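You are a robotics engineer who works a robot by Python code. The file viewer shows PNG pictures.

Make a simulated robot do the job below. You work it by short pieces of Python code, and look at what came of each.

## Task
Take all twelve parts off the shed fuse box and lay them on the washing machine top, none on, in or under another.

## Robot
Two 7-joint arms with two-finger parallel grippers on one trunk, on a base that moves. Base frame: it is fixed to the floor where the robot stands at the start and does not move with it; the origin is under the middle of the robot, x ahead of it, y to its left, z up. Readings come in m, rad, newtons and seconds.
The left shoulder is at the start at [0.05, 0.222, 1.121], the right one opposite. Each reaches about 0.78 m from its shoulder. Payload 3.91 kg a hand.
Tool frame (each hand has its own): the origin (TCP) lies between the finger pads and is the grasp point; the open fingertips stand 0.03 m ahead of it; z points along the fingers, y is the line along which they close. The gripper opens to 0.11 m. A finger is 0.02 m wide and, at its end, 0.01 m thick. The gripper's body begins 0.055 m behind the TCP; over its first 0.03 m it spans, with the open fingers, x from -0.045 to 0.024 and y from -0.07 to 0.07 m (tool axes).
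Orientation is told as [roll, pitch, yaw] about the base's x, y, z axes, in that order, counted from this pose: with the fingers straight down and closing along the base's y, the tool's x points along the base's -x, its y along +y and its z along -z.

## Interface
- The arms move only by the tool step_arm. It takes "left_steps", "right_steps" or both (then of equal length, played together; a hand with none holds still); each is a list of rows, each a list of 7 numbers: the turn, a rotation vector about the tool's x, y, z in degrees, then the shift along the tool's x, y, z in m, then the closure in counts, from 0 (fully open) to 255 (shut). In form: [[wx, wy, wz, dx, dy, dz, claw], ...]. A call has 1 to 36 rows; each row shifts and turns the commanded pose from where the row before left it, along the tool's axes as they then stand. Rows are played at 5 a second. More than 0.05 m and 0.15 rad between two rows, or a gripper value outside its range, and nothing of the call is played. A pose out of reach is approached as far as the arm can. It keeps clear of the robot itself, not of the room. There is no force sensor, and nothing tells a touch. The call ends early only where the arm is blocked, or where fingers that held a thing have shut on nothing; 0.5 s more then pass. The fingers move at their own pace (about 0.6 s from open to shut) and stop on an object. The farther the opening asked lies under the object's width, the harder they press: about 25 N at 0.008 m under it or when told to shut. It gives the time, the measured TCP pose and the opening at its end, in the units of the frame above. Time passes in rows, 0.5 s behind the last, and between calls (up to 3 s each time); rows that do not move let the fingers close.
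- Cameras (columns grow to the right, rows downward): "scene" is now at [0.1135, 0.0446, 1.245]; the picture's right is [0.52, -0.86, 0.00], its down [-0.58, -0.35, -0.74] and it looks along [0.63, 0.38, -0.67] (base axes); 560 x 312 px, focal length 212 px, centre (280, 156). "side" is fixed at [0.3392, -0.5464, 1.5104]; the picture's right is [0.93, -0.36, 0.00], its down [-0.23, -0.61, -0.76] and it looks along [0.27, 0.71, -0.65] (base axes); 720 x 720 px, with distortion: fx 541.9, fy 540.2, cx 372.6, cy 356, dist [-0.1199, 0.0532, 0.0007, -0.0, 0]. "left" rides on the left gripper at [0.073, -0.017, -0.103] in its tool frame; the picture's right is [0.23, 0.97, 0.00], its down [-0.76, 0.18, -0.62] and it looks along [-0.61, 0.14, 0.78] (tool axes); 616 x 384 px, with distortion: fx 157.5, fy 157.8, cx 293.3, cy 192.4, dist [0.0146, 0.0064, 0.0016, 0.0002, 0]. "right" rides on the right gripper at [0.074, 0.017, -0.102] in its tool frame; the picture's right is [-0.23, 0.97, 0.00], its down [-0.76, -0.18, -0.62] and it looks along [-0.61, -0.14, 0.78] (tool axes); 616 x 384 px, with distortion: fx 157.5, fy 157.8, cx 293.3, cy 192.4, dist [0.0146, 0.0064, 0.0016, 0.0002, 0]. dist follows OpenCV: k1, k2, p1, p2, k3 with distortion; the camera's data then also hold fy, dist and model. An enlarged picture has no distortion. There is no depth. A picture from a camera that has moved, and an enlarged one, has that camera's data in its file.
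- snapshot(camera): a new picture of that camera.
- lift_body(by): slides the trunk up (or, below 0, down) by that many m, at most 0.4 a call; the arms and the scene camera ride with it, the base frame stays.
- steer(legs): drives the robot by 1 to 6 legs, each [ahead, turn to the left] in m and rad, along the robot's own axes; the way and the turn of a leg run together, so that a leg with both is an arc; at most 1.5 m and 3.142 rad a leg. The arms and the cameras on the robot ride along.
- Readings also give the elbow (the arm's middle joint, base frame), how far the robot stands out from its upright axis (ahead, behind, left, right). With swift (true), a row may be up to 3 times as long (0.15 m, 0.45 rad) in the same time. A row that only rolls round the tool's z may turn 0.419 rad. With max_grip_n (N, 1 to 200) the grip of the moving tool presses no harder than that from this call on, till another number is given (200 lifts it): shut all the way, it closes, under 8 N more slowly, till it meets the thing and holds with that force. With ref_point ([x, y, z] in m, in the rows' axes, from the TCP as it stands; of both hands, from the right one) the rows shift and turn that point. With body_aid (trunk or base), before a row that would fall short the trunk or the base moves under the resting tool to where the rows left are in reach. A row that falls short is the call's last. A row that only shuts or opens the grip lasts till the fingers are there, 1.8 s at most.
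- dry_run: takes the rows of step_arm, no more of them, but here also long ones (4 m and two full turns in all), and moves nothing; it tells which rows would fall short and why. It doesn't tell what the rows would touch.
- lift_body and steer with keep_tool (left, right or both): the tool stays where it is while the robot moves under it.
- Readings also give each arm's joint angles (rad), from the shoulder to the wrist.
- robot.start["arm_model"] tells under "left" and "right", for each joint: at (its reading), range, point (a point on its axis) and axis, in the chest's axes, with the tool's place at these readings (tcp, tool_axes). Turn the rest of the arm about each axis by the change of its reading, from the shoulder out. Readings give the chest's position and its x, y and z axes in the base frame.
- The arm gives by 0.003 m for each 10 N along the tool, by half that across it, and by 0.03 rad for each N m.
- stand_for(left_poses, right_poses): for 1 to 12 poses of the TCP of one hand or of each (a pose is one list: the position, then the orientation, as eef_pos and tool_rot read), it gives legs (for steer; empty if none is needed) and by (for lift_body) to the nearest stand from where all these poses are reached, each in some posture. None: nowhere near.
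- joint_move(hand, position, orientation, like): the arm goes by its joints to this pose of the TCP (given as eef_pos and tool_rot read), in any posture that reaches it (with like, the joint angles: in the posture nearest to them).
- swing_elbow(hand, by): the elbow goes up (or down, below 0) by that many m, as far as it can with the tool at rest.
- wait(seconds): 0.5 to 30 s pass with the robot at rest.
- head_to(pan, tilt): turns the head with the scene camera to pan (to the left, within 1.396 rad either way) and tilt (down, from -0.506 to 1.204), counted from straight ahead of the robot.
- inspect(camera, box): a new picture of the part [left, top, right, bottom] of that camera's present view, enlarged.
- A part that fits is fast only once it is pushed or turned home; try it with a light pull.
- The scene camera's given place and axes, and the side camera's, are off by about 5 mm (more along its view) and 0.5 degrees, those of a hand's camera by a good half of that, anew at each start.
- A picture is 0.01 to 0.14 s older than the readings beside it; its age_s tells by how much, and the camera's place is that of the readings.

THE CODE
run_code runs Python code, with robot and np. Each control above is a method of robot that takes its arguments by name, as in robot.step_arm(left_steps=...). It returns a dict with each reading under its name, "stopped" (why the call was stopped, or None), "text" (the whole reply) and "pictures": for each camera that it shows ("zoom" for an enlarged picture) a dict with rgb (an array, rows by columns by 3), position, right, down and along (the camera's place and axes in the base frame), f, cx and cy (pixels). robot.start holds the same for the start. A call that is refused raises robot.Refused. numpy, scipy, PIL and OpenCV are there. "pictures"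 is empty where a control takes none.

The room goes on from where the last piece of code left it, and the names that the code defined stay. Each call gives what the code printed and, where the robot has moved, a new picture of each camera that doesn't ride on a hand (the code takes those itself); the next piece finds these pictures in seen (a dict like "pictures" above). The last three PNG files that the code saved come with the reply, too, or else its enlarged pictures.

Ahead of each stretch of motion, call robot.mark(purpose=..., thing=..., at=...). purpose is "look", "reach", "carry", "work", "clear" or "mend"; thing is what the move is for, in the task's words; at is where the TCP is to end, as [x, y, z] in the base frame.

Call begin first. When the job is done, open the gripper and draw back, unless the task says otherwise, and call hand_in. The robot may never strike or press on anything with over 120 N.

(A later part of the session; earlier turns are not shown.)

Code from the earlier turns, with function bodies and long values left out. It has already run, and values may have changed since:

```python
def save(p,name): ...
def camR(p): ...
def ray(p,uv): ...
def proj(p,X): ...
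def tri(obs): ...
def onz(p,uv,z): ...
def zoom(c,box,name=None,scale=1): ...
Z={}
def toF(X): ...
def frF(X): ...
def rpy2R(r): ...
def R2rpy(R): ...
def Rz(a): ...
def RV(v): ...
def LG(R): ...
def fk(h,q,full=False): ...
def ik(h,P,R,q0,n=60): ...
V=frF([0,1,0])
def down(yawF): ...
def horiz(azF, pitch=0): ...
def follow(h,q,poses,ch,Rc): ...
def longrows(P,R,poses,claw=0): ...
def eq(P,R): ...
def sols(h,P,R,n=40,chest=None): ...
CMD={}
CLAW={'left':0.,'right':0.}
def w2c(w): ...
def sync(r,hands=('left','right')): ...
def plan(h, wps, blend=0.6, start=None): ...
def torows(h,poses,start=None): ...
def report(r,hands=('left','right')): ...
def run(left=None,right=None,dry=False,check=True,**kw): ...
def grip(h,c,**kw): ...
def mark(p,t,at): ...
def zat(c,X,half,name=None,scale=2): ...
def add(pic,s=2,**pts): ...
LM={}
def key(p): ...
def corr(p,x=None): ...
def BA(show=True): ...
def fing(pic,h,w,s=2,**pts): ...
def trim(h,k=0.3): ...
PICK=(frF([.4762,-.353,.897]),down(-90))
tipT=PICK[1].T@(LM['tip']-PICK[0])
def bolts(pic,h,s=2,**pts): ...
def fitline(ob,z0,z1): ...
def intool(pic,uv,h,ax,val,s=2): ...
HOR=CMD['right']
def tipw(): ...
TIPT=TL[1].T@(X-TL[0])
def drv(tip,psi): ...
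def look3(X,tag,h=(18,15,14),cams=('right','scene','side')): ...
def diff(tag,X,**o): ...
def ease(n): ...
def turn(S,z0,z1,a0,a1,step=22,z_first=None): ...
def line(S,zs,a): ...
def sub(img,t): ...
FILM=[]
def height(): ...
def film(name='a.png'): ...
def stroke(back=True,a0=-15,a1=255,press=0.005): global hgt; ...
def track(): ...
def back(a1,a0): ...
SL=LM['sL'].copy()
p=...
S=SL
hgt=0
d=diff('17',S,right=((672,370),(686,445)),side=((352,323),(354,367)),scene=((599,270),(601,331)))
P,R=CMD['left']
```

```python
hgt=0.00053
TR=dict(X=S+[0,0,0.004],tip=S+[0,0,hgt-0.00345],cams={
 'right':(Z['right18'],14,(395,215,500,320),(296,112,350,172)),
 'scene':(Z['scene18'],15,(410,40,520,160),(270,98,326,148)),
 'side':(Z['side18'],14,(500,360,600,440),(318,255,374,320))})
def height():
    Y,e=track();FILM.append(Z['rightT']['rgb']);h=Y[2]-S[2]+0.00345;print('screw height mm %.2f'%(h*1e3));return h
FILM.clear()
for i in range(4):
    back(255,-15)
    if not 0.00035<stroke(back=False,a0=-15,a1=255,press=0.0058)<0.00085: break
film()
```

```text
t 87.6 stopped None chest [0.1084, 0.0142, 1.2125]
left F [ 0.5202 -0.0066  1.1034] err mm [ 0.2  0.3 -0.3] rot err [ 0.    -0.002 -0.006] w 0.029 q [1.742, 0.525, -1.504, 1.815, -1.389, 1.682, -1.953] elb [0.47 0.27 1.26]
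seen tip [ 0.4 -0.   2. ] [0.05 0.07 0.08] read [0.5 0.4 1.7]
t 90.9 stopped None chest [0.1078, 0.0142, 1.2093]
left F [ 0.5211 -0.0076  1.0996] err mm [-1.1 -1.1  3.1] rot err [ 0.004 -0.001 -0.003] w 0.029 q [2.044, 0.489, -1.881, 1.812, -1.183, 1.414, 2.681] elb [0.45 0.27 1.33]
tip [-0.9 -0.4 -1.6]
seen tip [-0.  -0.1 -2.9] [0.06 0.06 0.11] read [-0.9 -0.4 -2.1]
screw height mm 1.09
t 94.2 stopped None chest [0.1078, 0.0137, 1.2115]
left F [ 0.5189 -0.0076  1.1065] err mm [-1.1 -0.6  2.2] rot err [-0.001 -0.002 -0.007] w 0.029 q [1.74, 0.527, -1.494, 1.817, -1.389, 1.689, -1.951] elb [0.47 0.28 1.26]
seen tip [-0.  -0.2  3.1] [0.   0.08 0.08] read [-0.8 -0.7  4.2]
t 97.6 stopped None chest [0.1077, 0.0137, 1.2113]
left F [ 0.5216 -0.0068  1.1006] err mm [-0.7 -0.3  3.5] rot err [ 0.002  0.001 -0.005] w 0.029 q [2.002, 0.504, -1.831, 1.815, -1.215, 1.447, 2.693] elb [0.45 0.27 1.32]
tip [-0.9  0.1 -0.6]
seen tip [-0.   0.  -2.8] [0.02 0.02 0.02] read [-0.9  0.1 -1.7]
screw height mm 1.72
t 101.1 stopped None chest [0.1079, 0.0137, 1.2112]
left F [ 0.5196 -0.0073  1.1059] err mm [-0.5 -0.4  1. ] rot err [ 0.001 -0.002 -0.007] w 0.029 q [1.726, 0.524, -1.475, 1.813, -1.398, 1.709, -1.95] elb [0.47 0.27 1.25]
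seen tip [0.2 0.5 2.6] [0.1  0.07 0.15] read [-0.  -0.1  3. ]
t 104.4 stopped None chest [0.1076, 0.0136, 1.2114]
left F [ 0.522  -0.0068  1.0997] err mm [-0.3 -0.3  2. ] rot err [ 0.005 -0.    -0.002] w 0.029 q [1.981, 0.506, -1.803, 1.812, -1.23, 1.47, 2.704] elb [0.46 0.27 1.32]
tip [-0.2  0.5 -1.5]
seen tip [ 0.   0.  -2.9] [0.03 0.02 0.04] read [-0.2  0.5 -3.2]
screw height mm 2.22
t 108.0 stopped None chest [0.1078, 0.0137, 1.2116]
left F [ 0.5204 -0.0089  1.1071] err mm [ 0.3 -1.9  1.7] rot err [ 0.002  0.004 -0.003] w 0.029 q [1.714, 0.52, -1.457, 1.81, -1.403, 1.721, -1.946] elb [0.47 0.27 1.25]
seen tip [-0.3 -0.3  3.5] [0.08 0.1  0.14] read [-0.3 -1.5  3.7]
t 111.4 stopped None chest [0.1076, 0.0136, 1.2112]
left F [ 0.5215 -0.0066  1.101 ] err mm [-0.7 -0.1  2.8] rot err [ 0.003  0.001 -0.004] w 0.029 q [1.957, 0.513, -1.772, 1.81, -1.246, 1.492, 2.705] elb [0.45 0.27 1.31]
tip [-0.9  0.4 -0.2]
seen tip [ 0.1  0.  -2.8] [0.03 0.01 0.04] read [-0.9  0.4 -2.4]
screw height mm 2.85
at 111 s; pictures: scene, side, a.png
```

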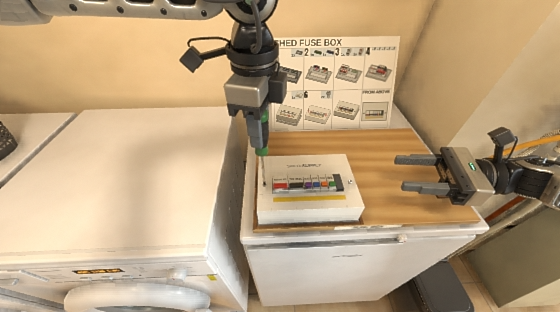

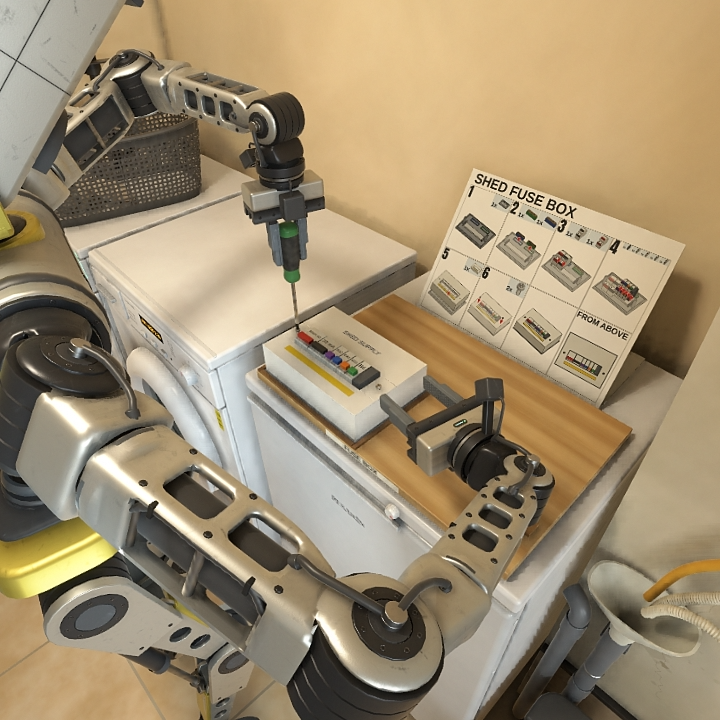

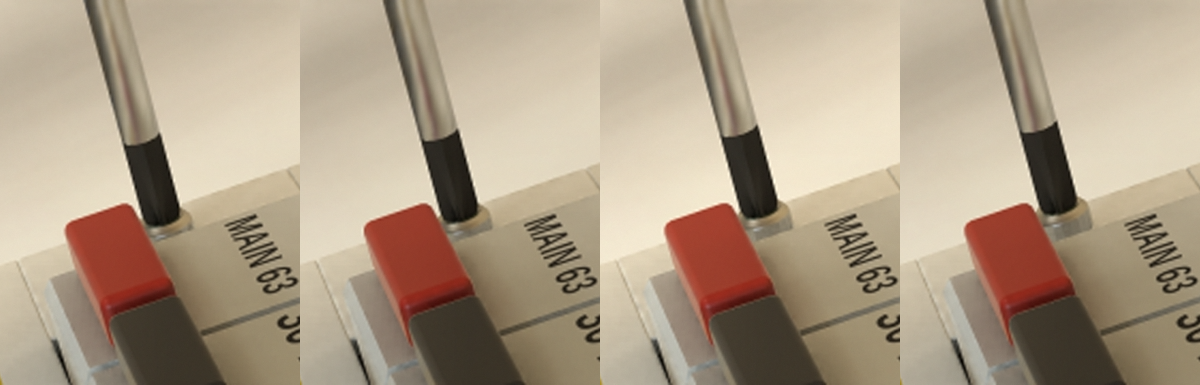

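```python
back(255,-15)
stroke(back=False,a0=-15,a1=255,press=0.0055)
look3(S+[0,0,0.004],'19',h=(14,15,14))
```

```text
t 114.8 stopped None chest [0.1078, 0.0138, 1.212]
left F [ 0.5198 -0.0068  1.1068] err mm [-0.2  0.2  0.8] rot err [ 0.004 -0.002  0.001] w 0.029 q [1.689, 0.52, -1.428, 1.815, -1.422, 1.744, -1.939] elb [0.47 0.28 1.25]
seen tip [0.1 0.7 2.5] [0.27 0.15 0.36] read [0.1 0.8 2.8]
t 118.2 stopped None chest [0.1068, 0.0141, 1.2108]
left F [ 0.5208 -0.008   1.1014] err mm [-1.4 -1.5  2.3] rot err [ 0.009 -0.002  0.001] w 0.029 q [1.934, 0.511, -1.742, 1.81, -1.264, 1.515, 2.723] elb [0.46 0.27 1.3 ]
tip [-1.   0.   0.2]
seen tip [-0.  -0.4 -3. ] [0.04 0.   0.04] read [-1.   0.  -2.6]
screw height mm 3.25
at 118 s; pictures: scene, side, a.png, b.png, c.png
```

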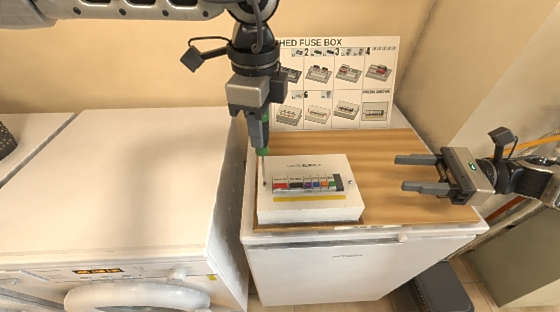

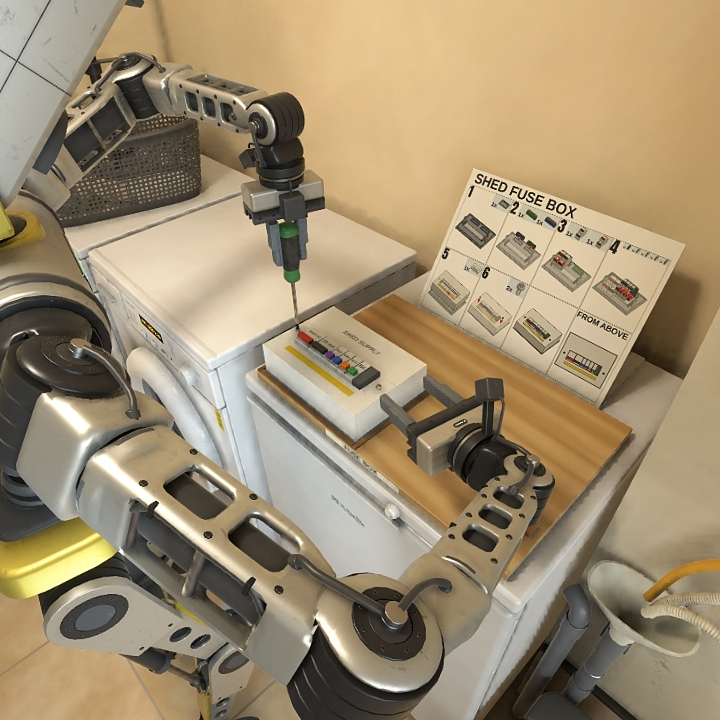

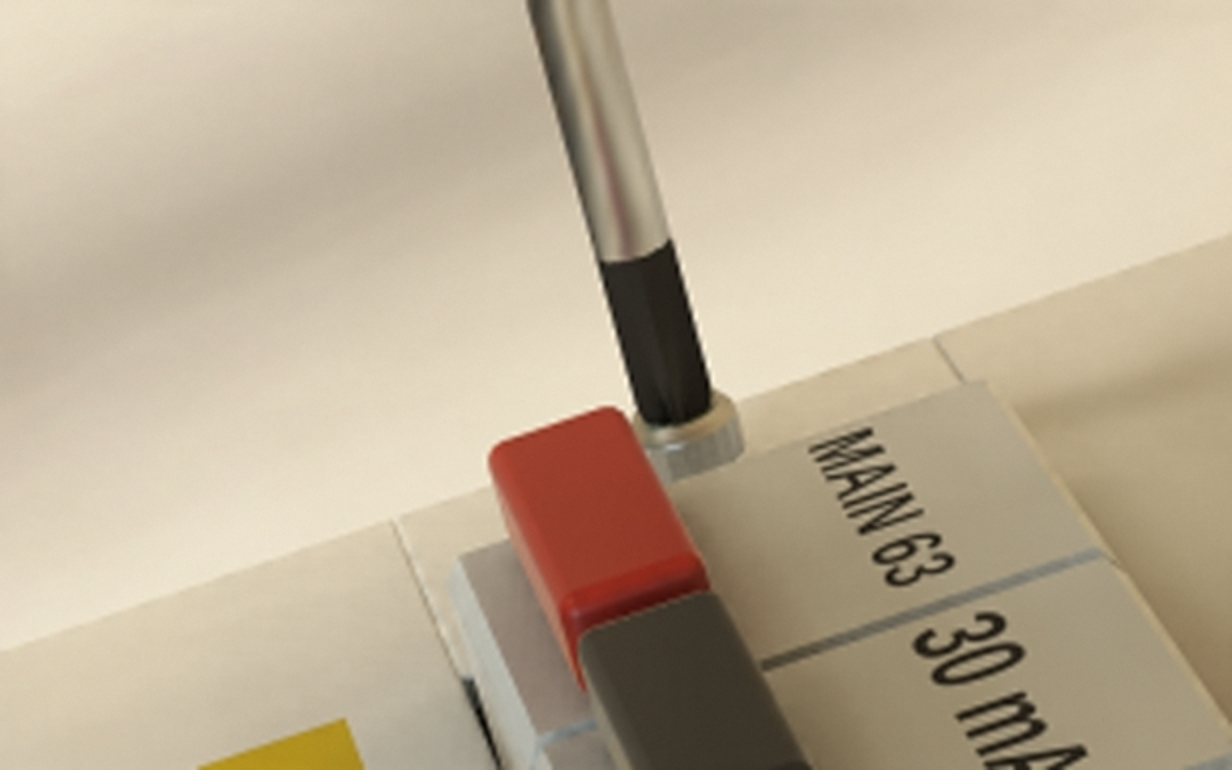

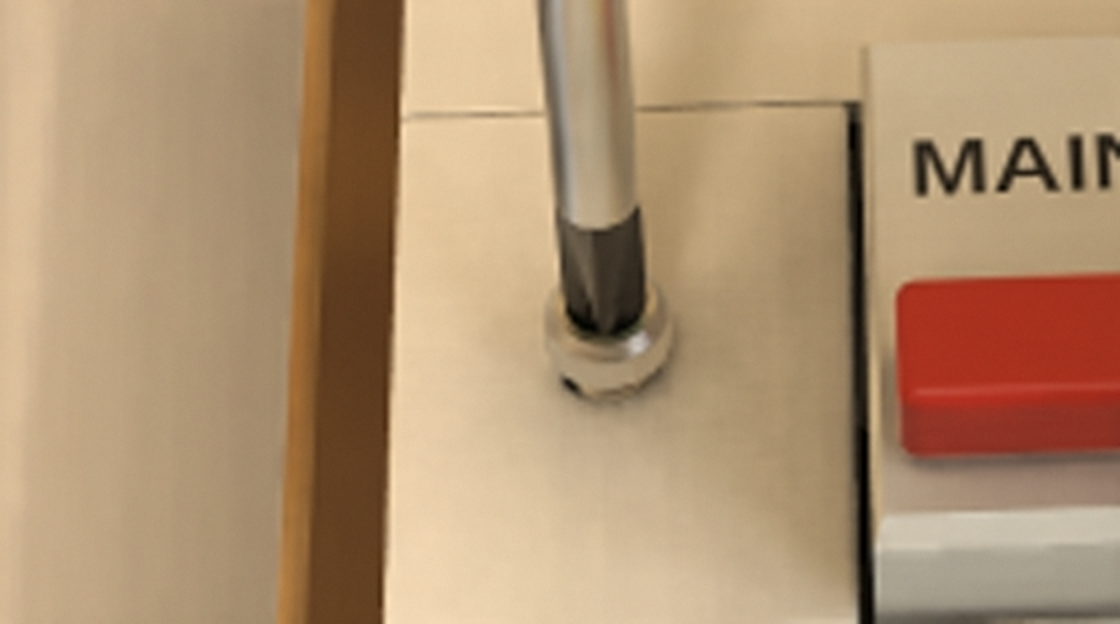

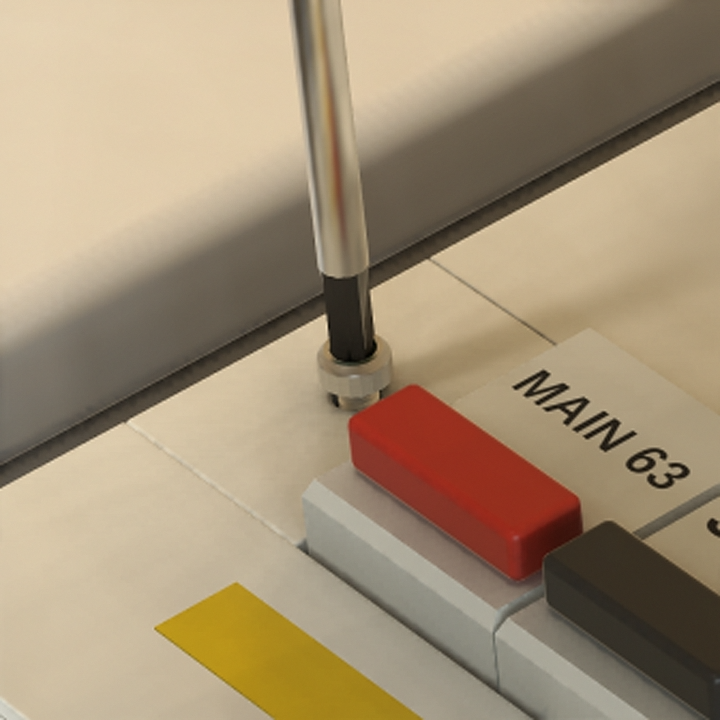

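```python
HT=frF([.4945,-.158,.970])
mark('carry','screwdriver',drv(HT,165)['P'])
pl=plan('left',[dict(drv(S+[0,0,0.012],255),v=0.04),dict(drv(S+[0,0,0.04],243),v=0.1),dict(drv(HT,165))])
pr=plan('right',[dict(T=1.6),dict(P=HOR[0]-HOR[1][:,2]*0.065,R=HOR[1],v=0.1),dict(P=HOR[0],v=0.1,c=w2c(0.05))])
print(len(pl),len(pr))
run(left=pl,right=pr)
C2=frF([.4945,-.159,1.1])
Z['r20']=zat('right',C2,170,'a.png');Z['sc20']=zat('scene',C2,70,'b.png');Z['sd20']=zat('side',C2,50,'c.png',1)
```

```text
16 21
t 122.9 stopped None chest [0.107, 0.0142, 1.211]
left F [ 0.4943 -0.159   1.1412] err mm [-1.6 -0.2 -0.2] rot err [ 0.003 -0.001  0.003] w 0.029 q [1.866, 0.017, -1.529, 1.386, -1.29, 1.672, 1.279] elb [0.47 0.12 1.3 ]
right F [ 0.4909 -0.1758  1.096 ] err mm [ 0.9 -0.8  1. ] rot err [-0.004  0.     0.006] w 0.0495 q [1.1, 1.115, -1.363, 1.991, -0.22, 0.593, -1.682] elb [ 0.21 -0.53  1.15]
at 123 s; pictures: scene, side, a.png, b.png, c.png
```

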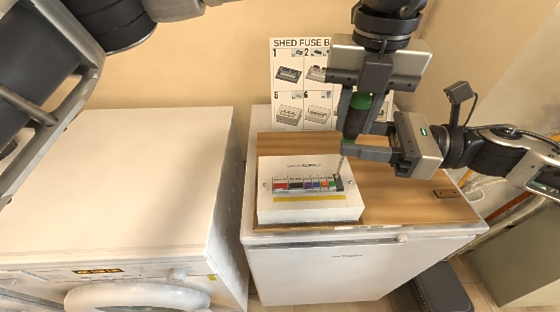

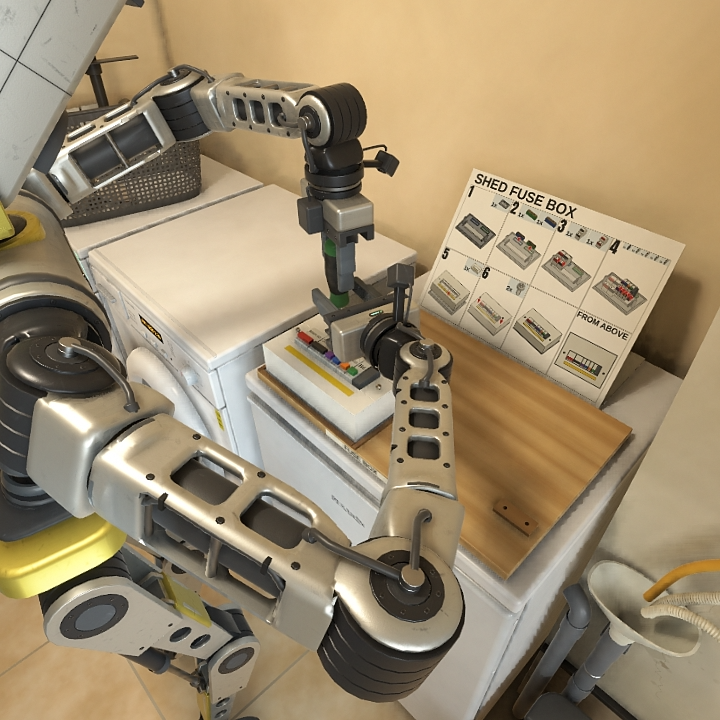

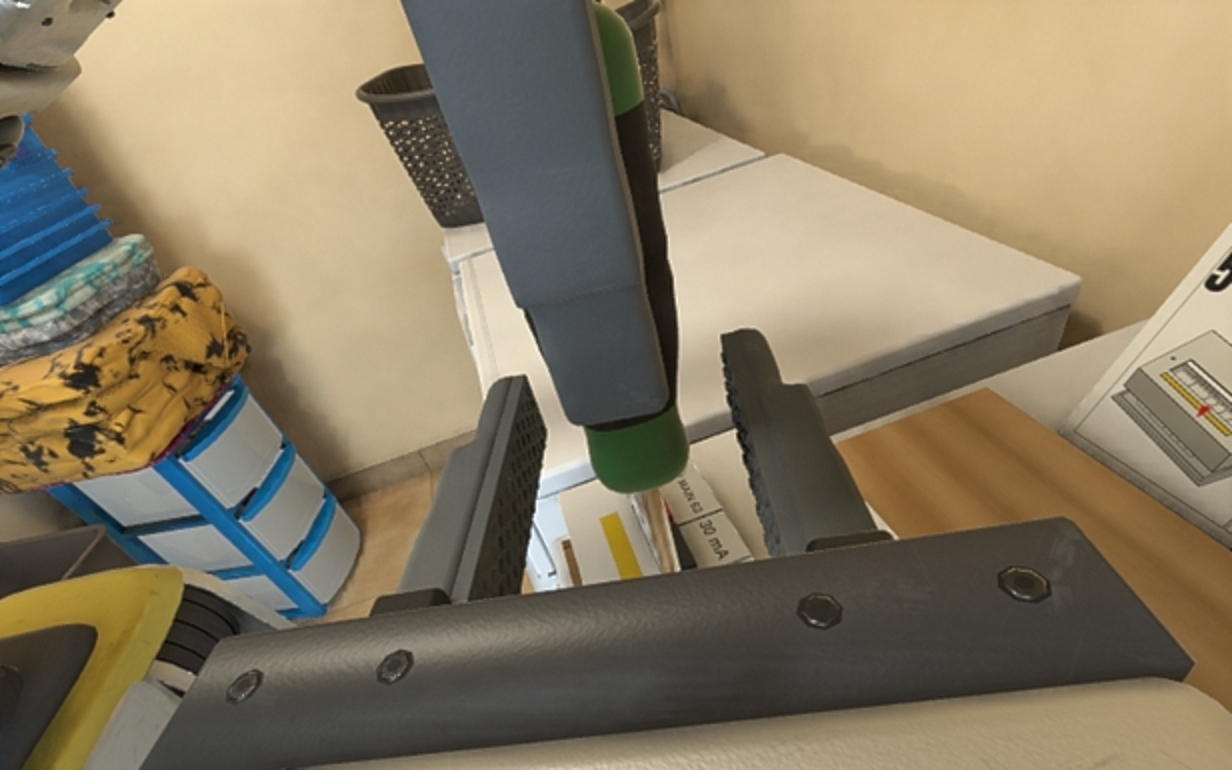

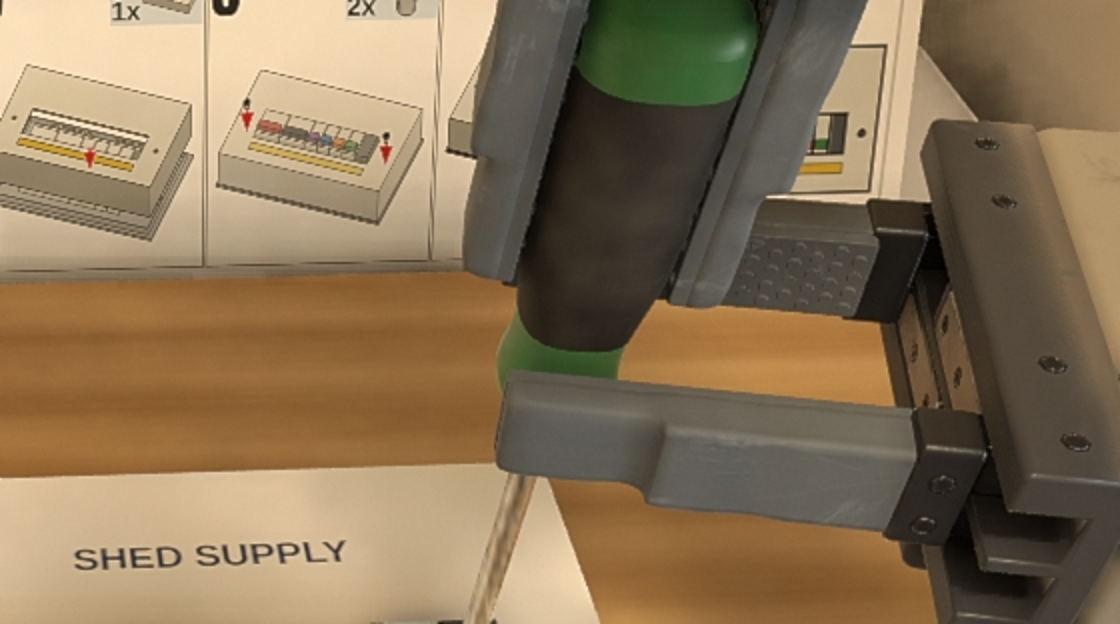

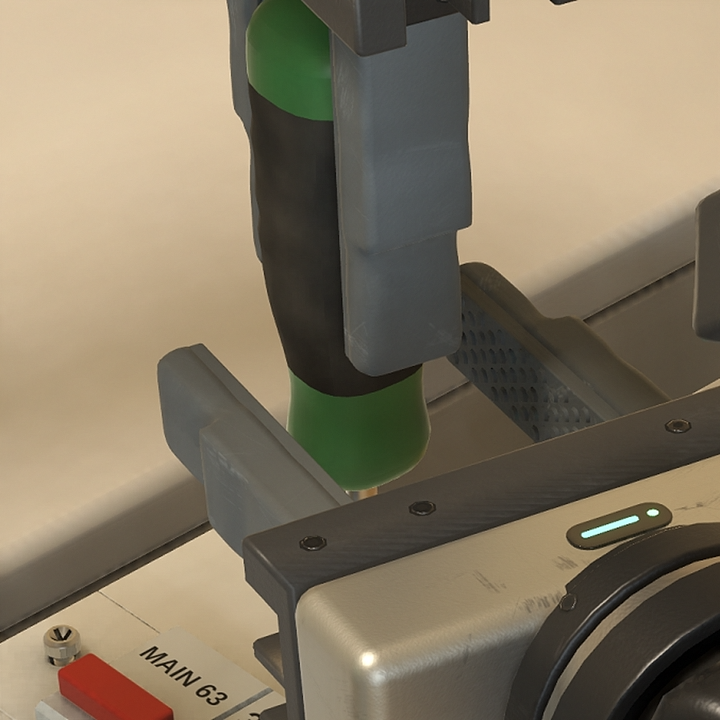

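```python
trim('left',0.6);trim('right',0.6)
grip('right',255)
P,R=CMD['left'];Pr,Rr=CMD['right']
SLf=toF(SL)
pl=plan('left',[dict(c=w2c(0.055),T=0.3),dict(P=P+R[:,0]*0.065+[0,0,0.008],v=0.12),dict(P=frF([.55,-.07,1.13]),R=down(135),c=w2c(0.04)),dict(P=frF([SLf[0],SLf[1],1.02]),R=down(90),c=w2c(0.024)),dict(P=frF([SLf[0],SLf[1],0.972]),v=0.1)])
pr=plan('right',[dict(T=0.85),dict(P=Pr-Rr[:,2]*0.07+[0,0,0.002],v=0.18),dict(P=frF([.48,-.33,1.06]),R=horiz(85,45)),dict(P=PICK[0]+[0,0,0.04],R=PICK[1]),dict(P=PICK[0]+[0,0,0.0005],v=0.06)])
for i in range(len(pr)):
    a=pl[min(i,len(pl)-1)];b=pr[i];w=0.11*(1-a[2]/255)/2
    F=np.array([a[0]+a[1]@[x,s*(w+y),z] for x in(-.01,.01) for s in(-1,1) for y in(0,.014) for z in np.linspace(-.055,.03,8)]+[a[0]+a[1]@[x,y,-.055] for x in(-.045,0,.024) for y in np.linspace(-.07,.07,8)])
    D=np.array([b[0]+b[1]@[x,0,0.018] for x in np.linspace(-.12,.07,20)])
    print(i,round(np.linalg.norm(F[:,None]-D[None],axis=2).min(),3),toF(b[0]+b[1]@tipT))
run(left=pl,right=pr,dry=True)
```

```text
t 124.0 stopped None chest [0.107, 0.0142, 1.211]
right F [ 0.4911 -0.1764  1.096 ] err mm [ 0.6 -0.9  0.4] rot err [ 0.    -0.001 -0.003] w 0.0268 q [1.094, 1.117, -1.36, 1.993, -0.218, 0.59, -1.684] elb [ 0.21 -0.53  1.14]
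0 0.017 [ 0.4951 -0.156   0.9703]
1 0.024 [ 0.4951 -0.156   0.9703]
2 0.022 [ 0.4951 -0.156   0.9703]
3 0.027 [ 0.4951 -0.156   0.9703]
4 0.038 [ 0.4944 -0.1586  0.9705]
5 0.036 [ 0.491  -0.1713  0.9718]
6 0.031 [ 0.4854 -0.1946  0.9729]
7 0.06 [ 0.4794 -0.2267  0.9711]
8 0.088 [ 0.4754 -0.2597  0.9661]
9 0.112 [ 0.4738 -0.2924  0.9597]
10 0.137 [ 0.473  -0.3249  0.9552]
11 0.162 [ 0.4728 -0.3567  0.9526]
12 0.189 [ 0.4729 -0.385   0.949 ]
13 0.213 [ 0.4731 -0.4085  0.9432]
14 0.23 [ 0.4733 -0.427   0.935 ]
15 0.24 [ 0.4735 -0.4422  0.9268]
16 0.247 [ 0.4739 -0.4556  0.92  ]
17 0.257 [ 0.4746 -0.4665  0.9141]
18 0.263 [ 0.4751 -0.4731  0.907 ]
19 0.267 [ 0.4755 -0.4762  0.8979]
20 0.27 [ 0.4755 -0.4768  0.8868]
21 0.271 [ 0.4755 -0.4768  0.8773]
22 0.273 [ 0.4755 -0.4768  0.8716]
23 0.273 [ 0.4755 -0.4768  0.8696]
24 rows: every row is in reach
at 124 s; pictures: scene, side
```

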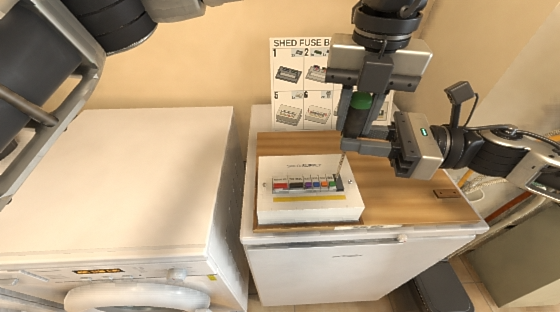

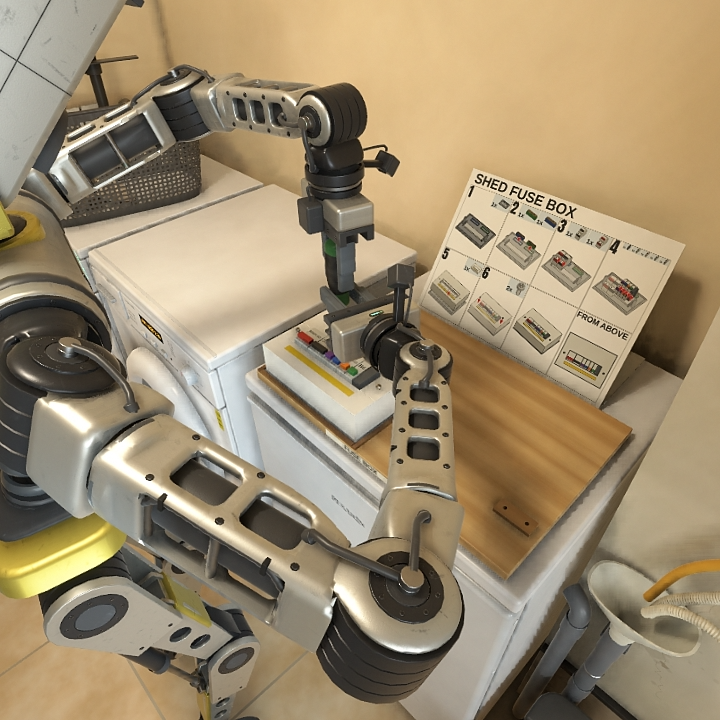

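```python
def opened(h,w):
    CLAW[h]=w2c(w);return [(*CMD[h],CLAW[h])]
def hold(h,n=1): return [(*CMD[h],CLAW[h])]*n
pl=opened('left',0.055)+plan('left',[dict(P=P+R[:,0]*0.065+[0,0,0.008],v=0.12),dict(P=frF([.55,-.07,1.13]),R=down(135),c=w2c(0.04)),dict(P=frF([SLf[0],SLf[1],1.02]),R=down(90),c=w2c(0.024)),dict(P=frF([SLf[0],SLf[1],0.972]),v=0.1)])
pr=hold('right')+plan('right',[dict(T=0.6),dict(P=Pr-Rr[:,2]*0.07+[0,0,0.002],v=0.18),dict(P=frF([.48,-.33,1.06]),R=horiz(85,45)),dict(P=PICK[0]+[0,0,0.04],R=PICK[1]),dict(P=PICK[0]+[0,0,0.0],v=0.06)])
mark('carry','screwdriver',PICK[0])
run(left=pl,right=pr)
Z['r21']=zat('right',frF([.476,-.35,.88]),200,'a.png');Z['l21']=zat('left',SL+[0,0,.006],60,'b.png');Z['sd21']=zat('side',SL+[0,0,.01],25,'c.png',1);Z['sc21']=zat('scene',SL+[0,0,.01],25)
```

```text
t 129.3 stopped None chest [0.1079, 0.0143, 1.2111]
left F [ 0.5216 -0.0102  0.9738] err mm [ 0.3 -2.3  1.8] rot err [-0.001  0.002 -0.003] w 0.0248 q [1.532, 0.524, -1.684, 1.831, -1.637, 1.452, -0.11] elb [0.47 0.27 1.2 ]
right F [ 0.476  -0.3528  0.8968] err mm [-0.2  0.2 -0.2] rot err [ 0.007  0.001 -0.002] w 0.0267 q [1.379, 1.0, -1.744, 1.833, -1.759, 1.272, -0.85] elb [ 0.25 -0.52  1.18]
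at 129 s; pictures: scene, side, a.png, b.png, c.png
```

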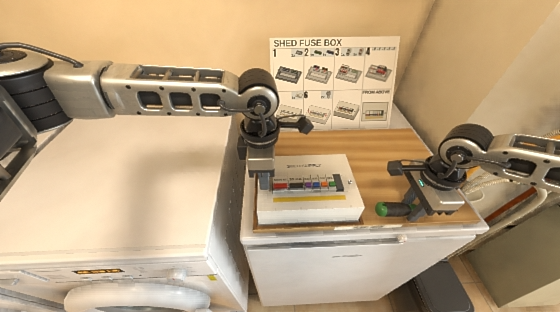

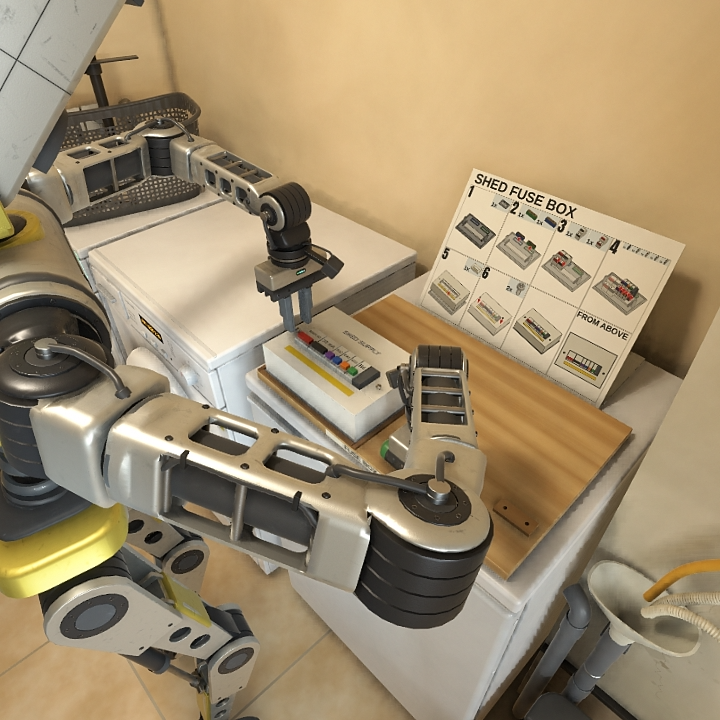

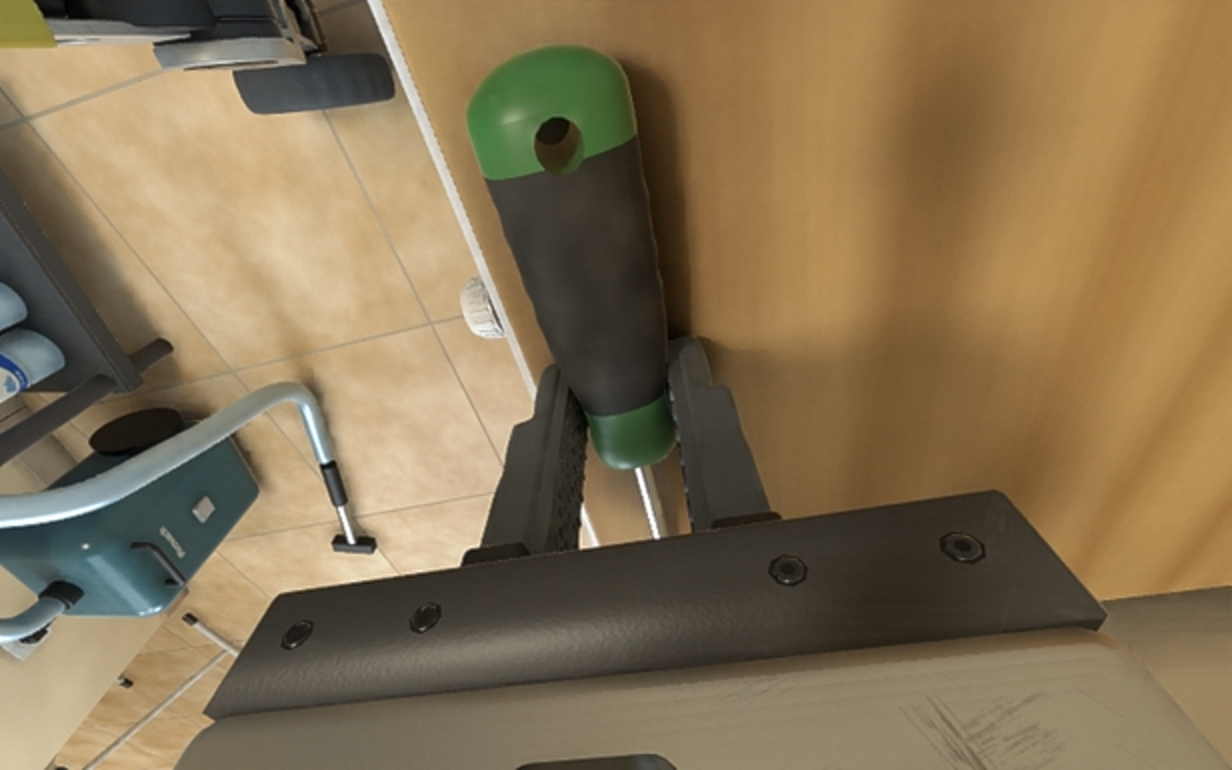

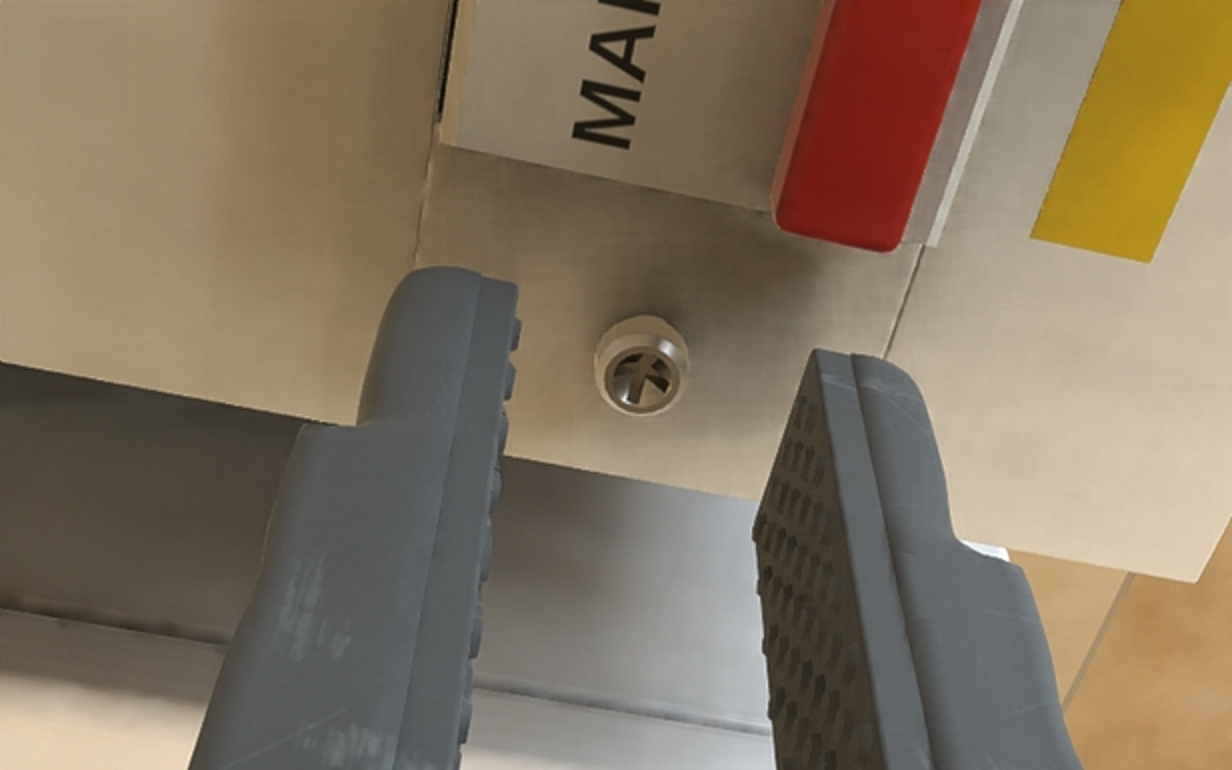

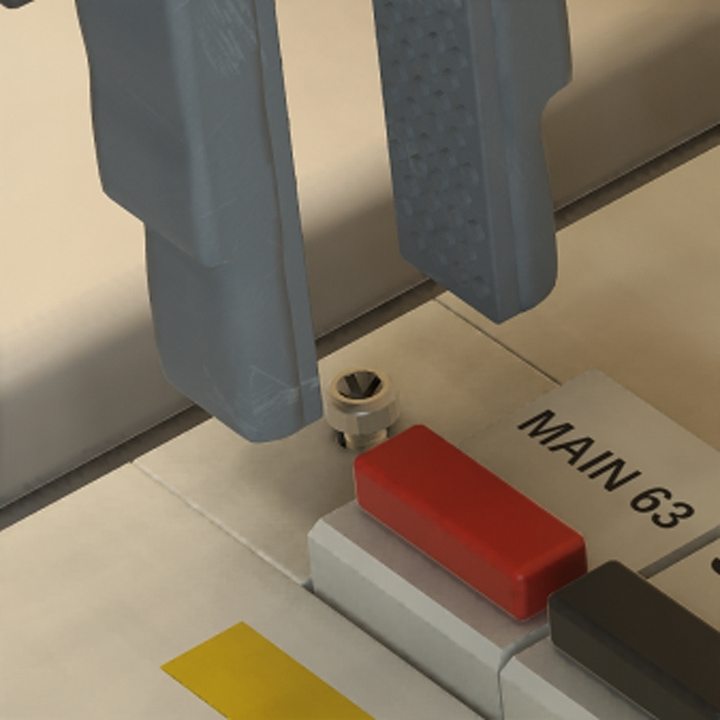

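```python
def t2(*o):
    X,e=tri([(corr(Z[p]),(u/s,v/s)) for p,u,v,s in o]);print(toF(X),(e*1e3).round(1));return X
a=t2(('l21',517,283,2),('sd21',499,324,1));b=t2(('l21',815,349,2),('sd21',324,416,1));s=t2(('l21',642,380,2),('sd21',360,384,1));y=t2(('l21',1030,237,2),('sd21',243,621,1))
tipc=(a+b)/2+V*0.0088;print('screw - fingertip centre',toF(s-tipc),'cover',toF(y-tipc))
trim('left',0.5);P,R=CMD['left'];CMD['left']=(SL+[0,0,0.003]-(s-tipc)+[0,0,0.03],R);print(toF(CMD['left'][0]))
G=SL+[0,0,0.003-0.0048+0.03]
trim('right',0.5)
RWAIT=(frF([.538,-.36,0.99]),horiz(90,50))
mark('reach','left cover screw',G)
pr=opened('right',0.055)+plan('right',[dict(P=CMD['right'][0]+[0,0,0.05],v=0.12),dict(P=RWAIT[0],R=RWAIT[1],c=0)])
pl=hold('left')+plan('left',[dict(P=G,R=down(90),v=0.03,c=w2c(0.018))])
run(left=pl,right=pr)
Z['l22']=zat('left',SL+[0,0,.006],60,'b.png');Z['sd22']=zat('side',SL+[0,0,.01],25,'c.png',1)
```

```text
[ 0.5332 -0.0203  0.9439] [1.2 1.2]
[ 0.5068 -0.0202  0.9443] [1.2 1.2]
[ 0.5197 -0.0095  0.9361] [1.1 1.1]
[ 0.4869 -0.0281  0.9286] [1.1 1.1]
screw - fingertip centre [-0.0003  0.002  -0.008 ] cover [-0.0331 -0.0167 -0.0155]
[ 0.5217 -0.0098  0.9707]
t 132.4 stopped None chest [0.108, 0.0143, 1.2111]
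left F [ 0.5218 -0.007   0.9593] err mm [0.4 0.9 1.3] rot err [-0.001  0.    -0.003] w 0.0196 q [1.51, 0.527, -1.698, 1.827, -1.662, 1.431, -0.115] elb [0.47 0.27 1.19]
right F [ 0.5378 -0.3588  0.9892] err mm [-0.2  1.2 -0.8] rot err [ 0.001 -0.003 -0.   ] w 0.1098 q [1.316, 1.009, -1.44, 1.372, -0.986, 1.347, -1.484] elb [ 0.25 -0.52  1.17]
at 132 s; pictures: scene, side, b.png, c.png
```

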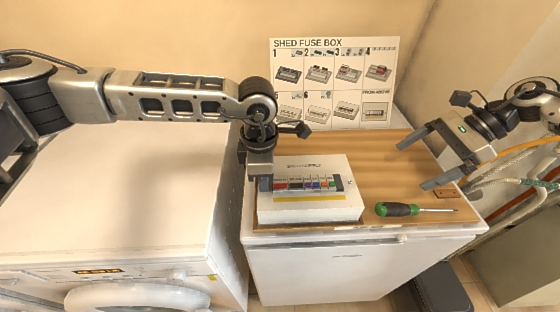

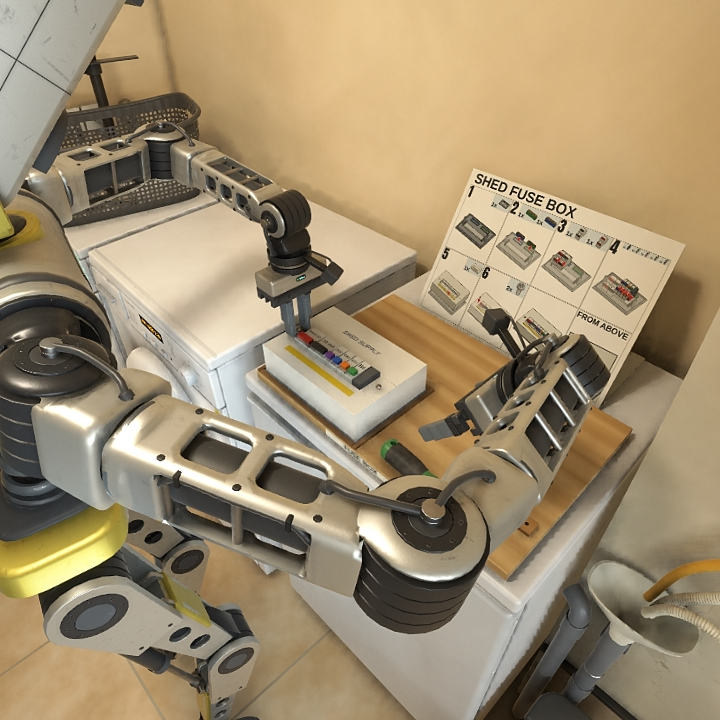

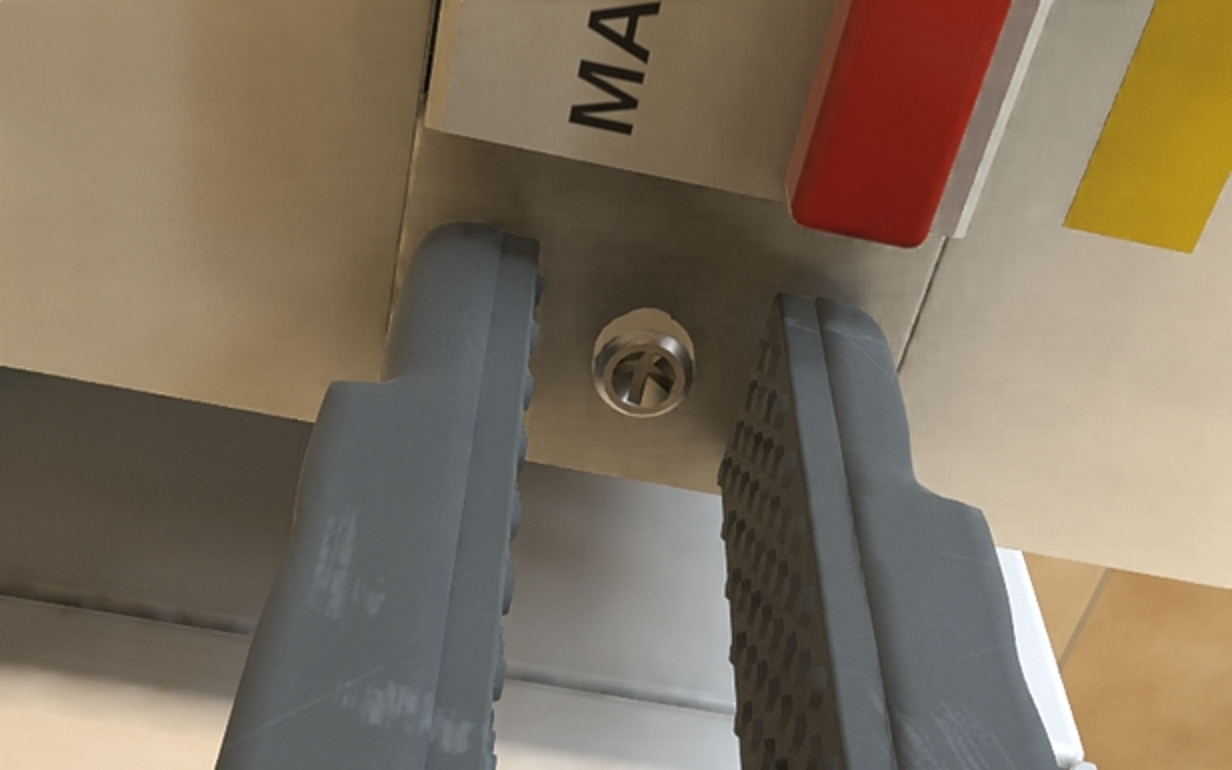

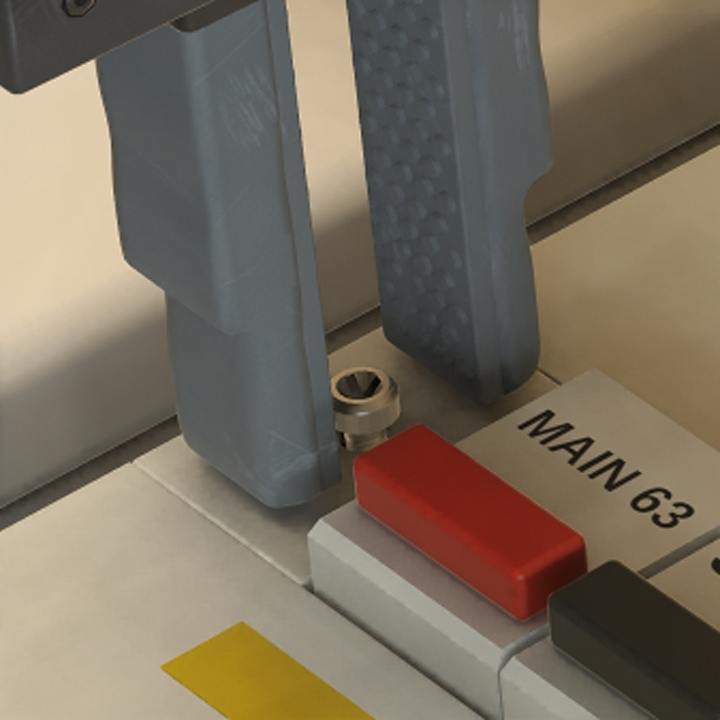

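```python
grip('left',255,max_grip_n=12)
mark('carry','left cover screw',frF([.50,.46,.885]))
run(left=plan('left',[dict(P=G+[0,0,0.008],v=0.025),dict(P=G+[0,0,0.025],v=0.06)],blend=0.4))
X=SL+[0,0,.022]
Z['r23']=zat('right',X,14,'a.png');Z['l23']=zat('left',X,60,'b.png');Z['sd23']=zat('side',X,25,'c.png',1)
```

```text
t 133.5 stopped None chest [0.1079, 0.0143, 1.2111]
left F [ 0.5213 -0.007   0.9593] err mm [-0.1  0.9  1.3] rot err [-0.001  0.002 -0.003] w 0.0082 q [1.508, 0.527, -1.698, 1.827, -1.662, 1.431, -0.115] elb [0.47 0.27 1.19]
t 135.0 stopped None chest [0.108, 0.0143, 1.2111]
left F [ 0.5212 -0.0066  0.9845] err mm [-0.2  1.2  1.5] rot err [-0.003  0.002 -0.003] w 0.0081 q [1.548, 0.534, -1.665, 1.843, -1.616, 1.473, -0.113] elb [0.47 0.28 1.2 ]
at 135 s; pictures: scene, side, a.png, b.png, c.png
```

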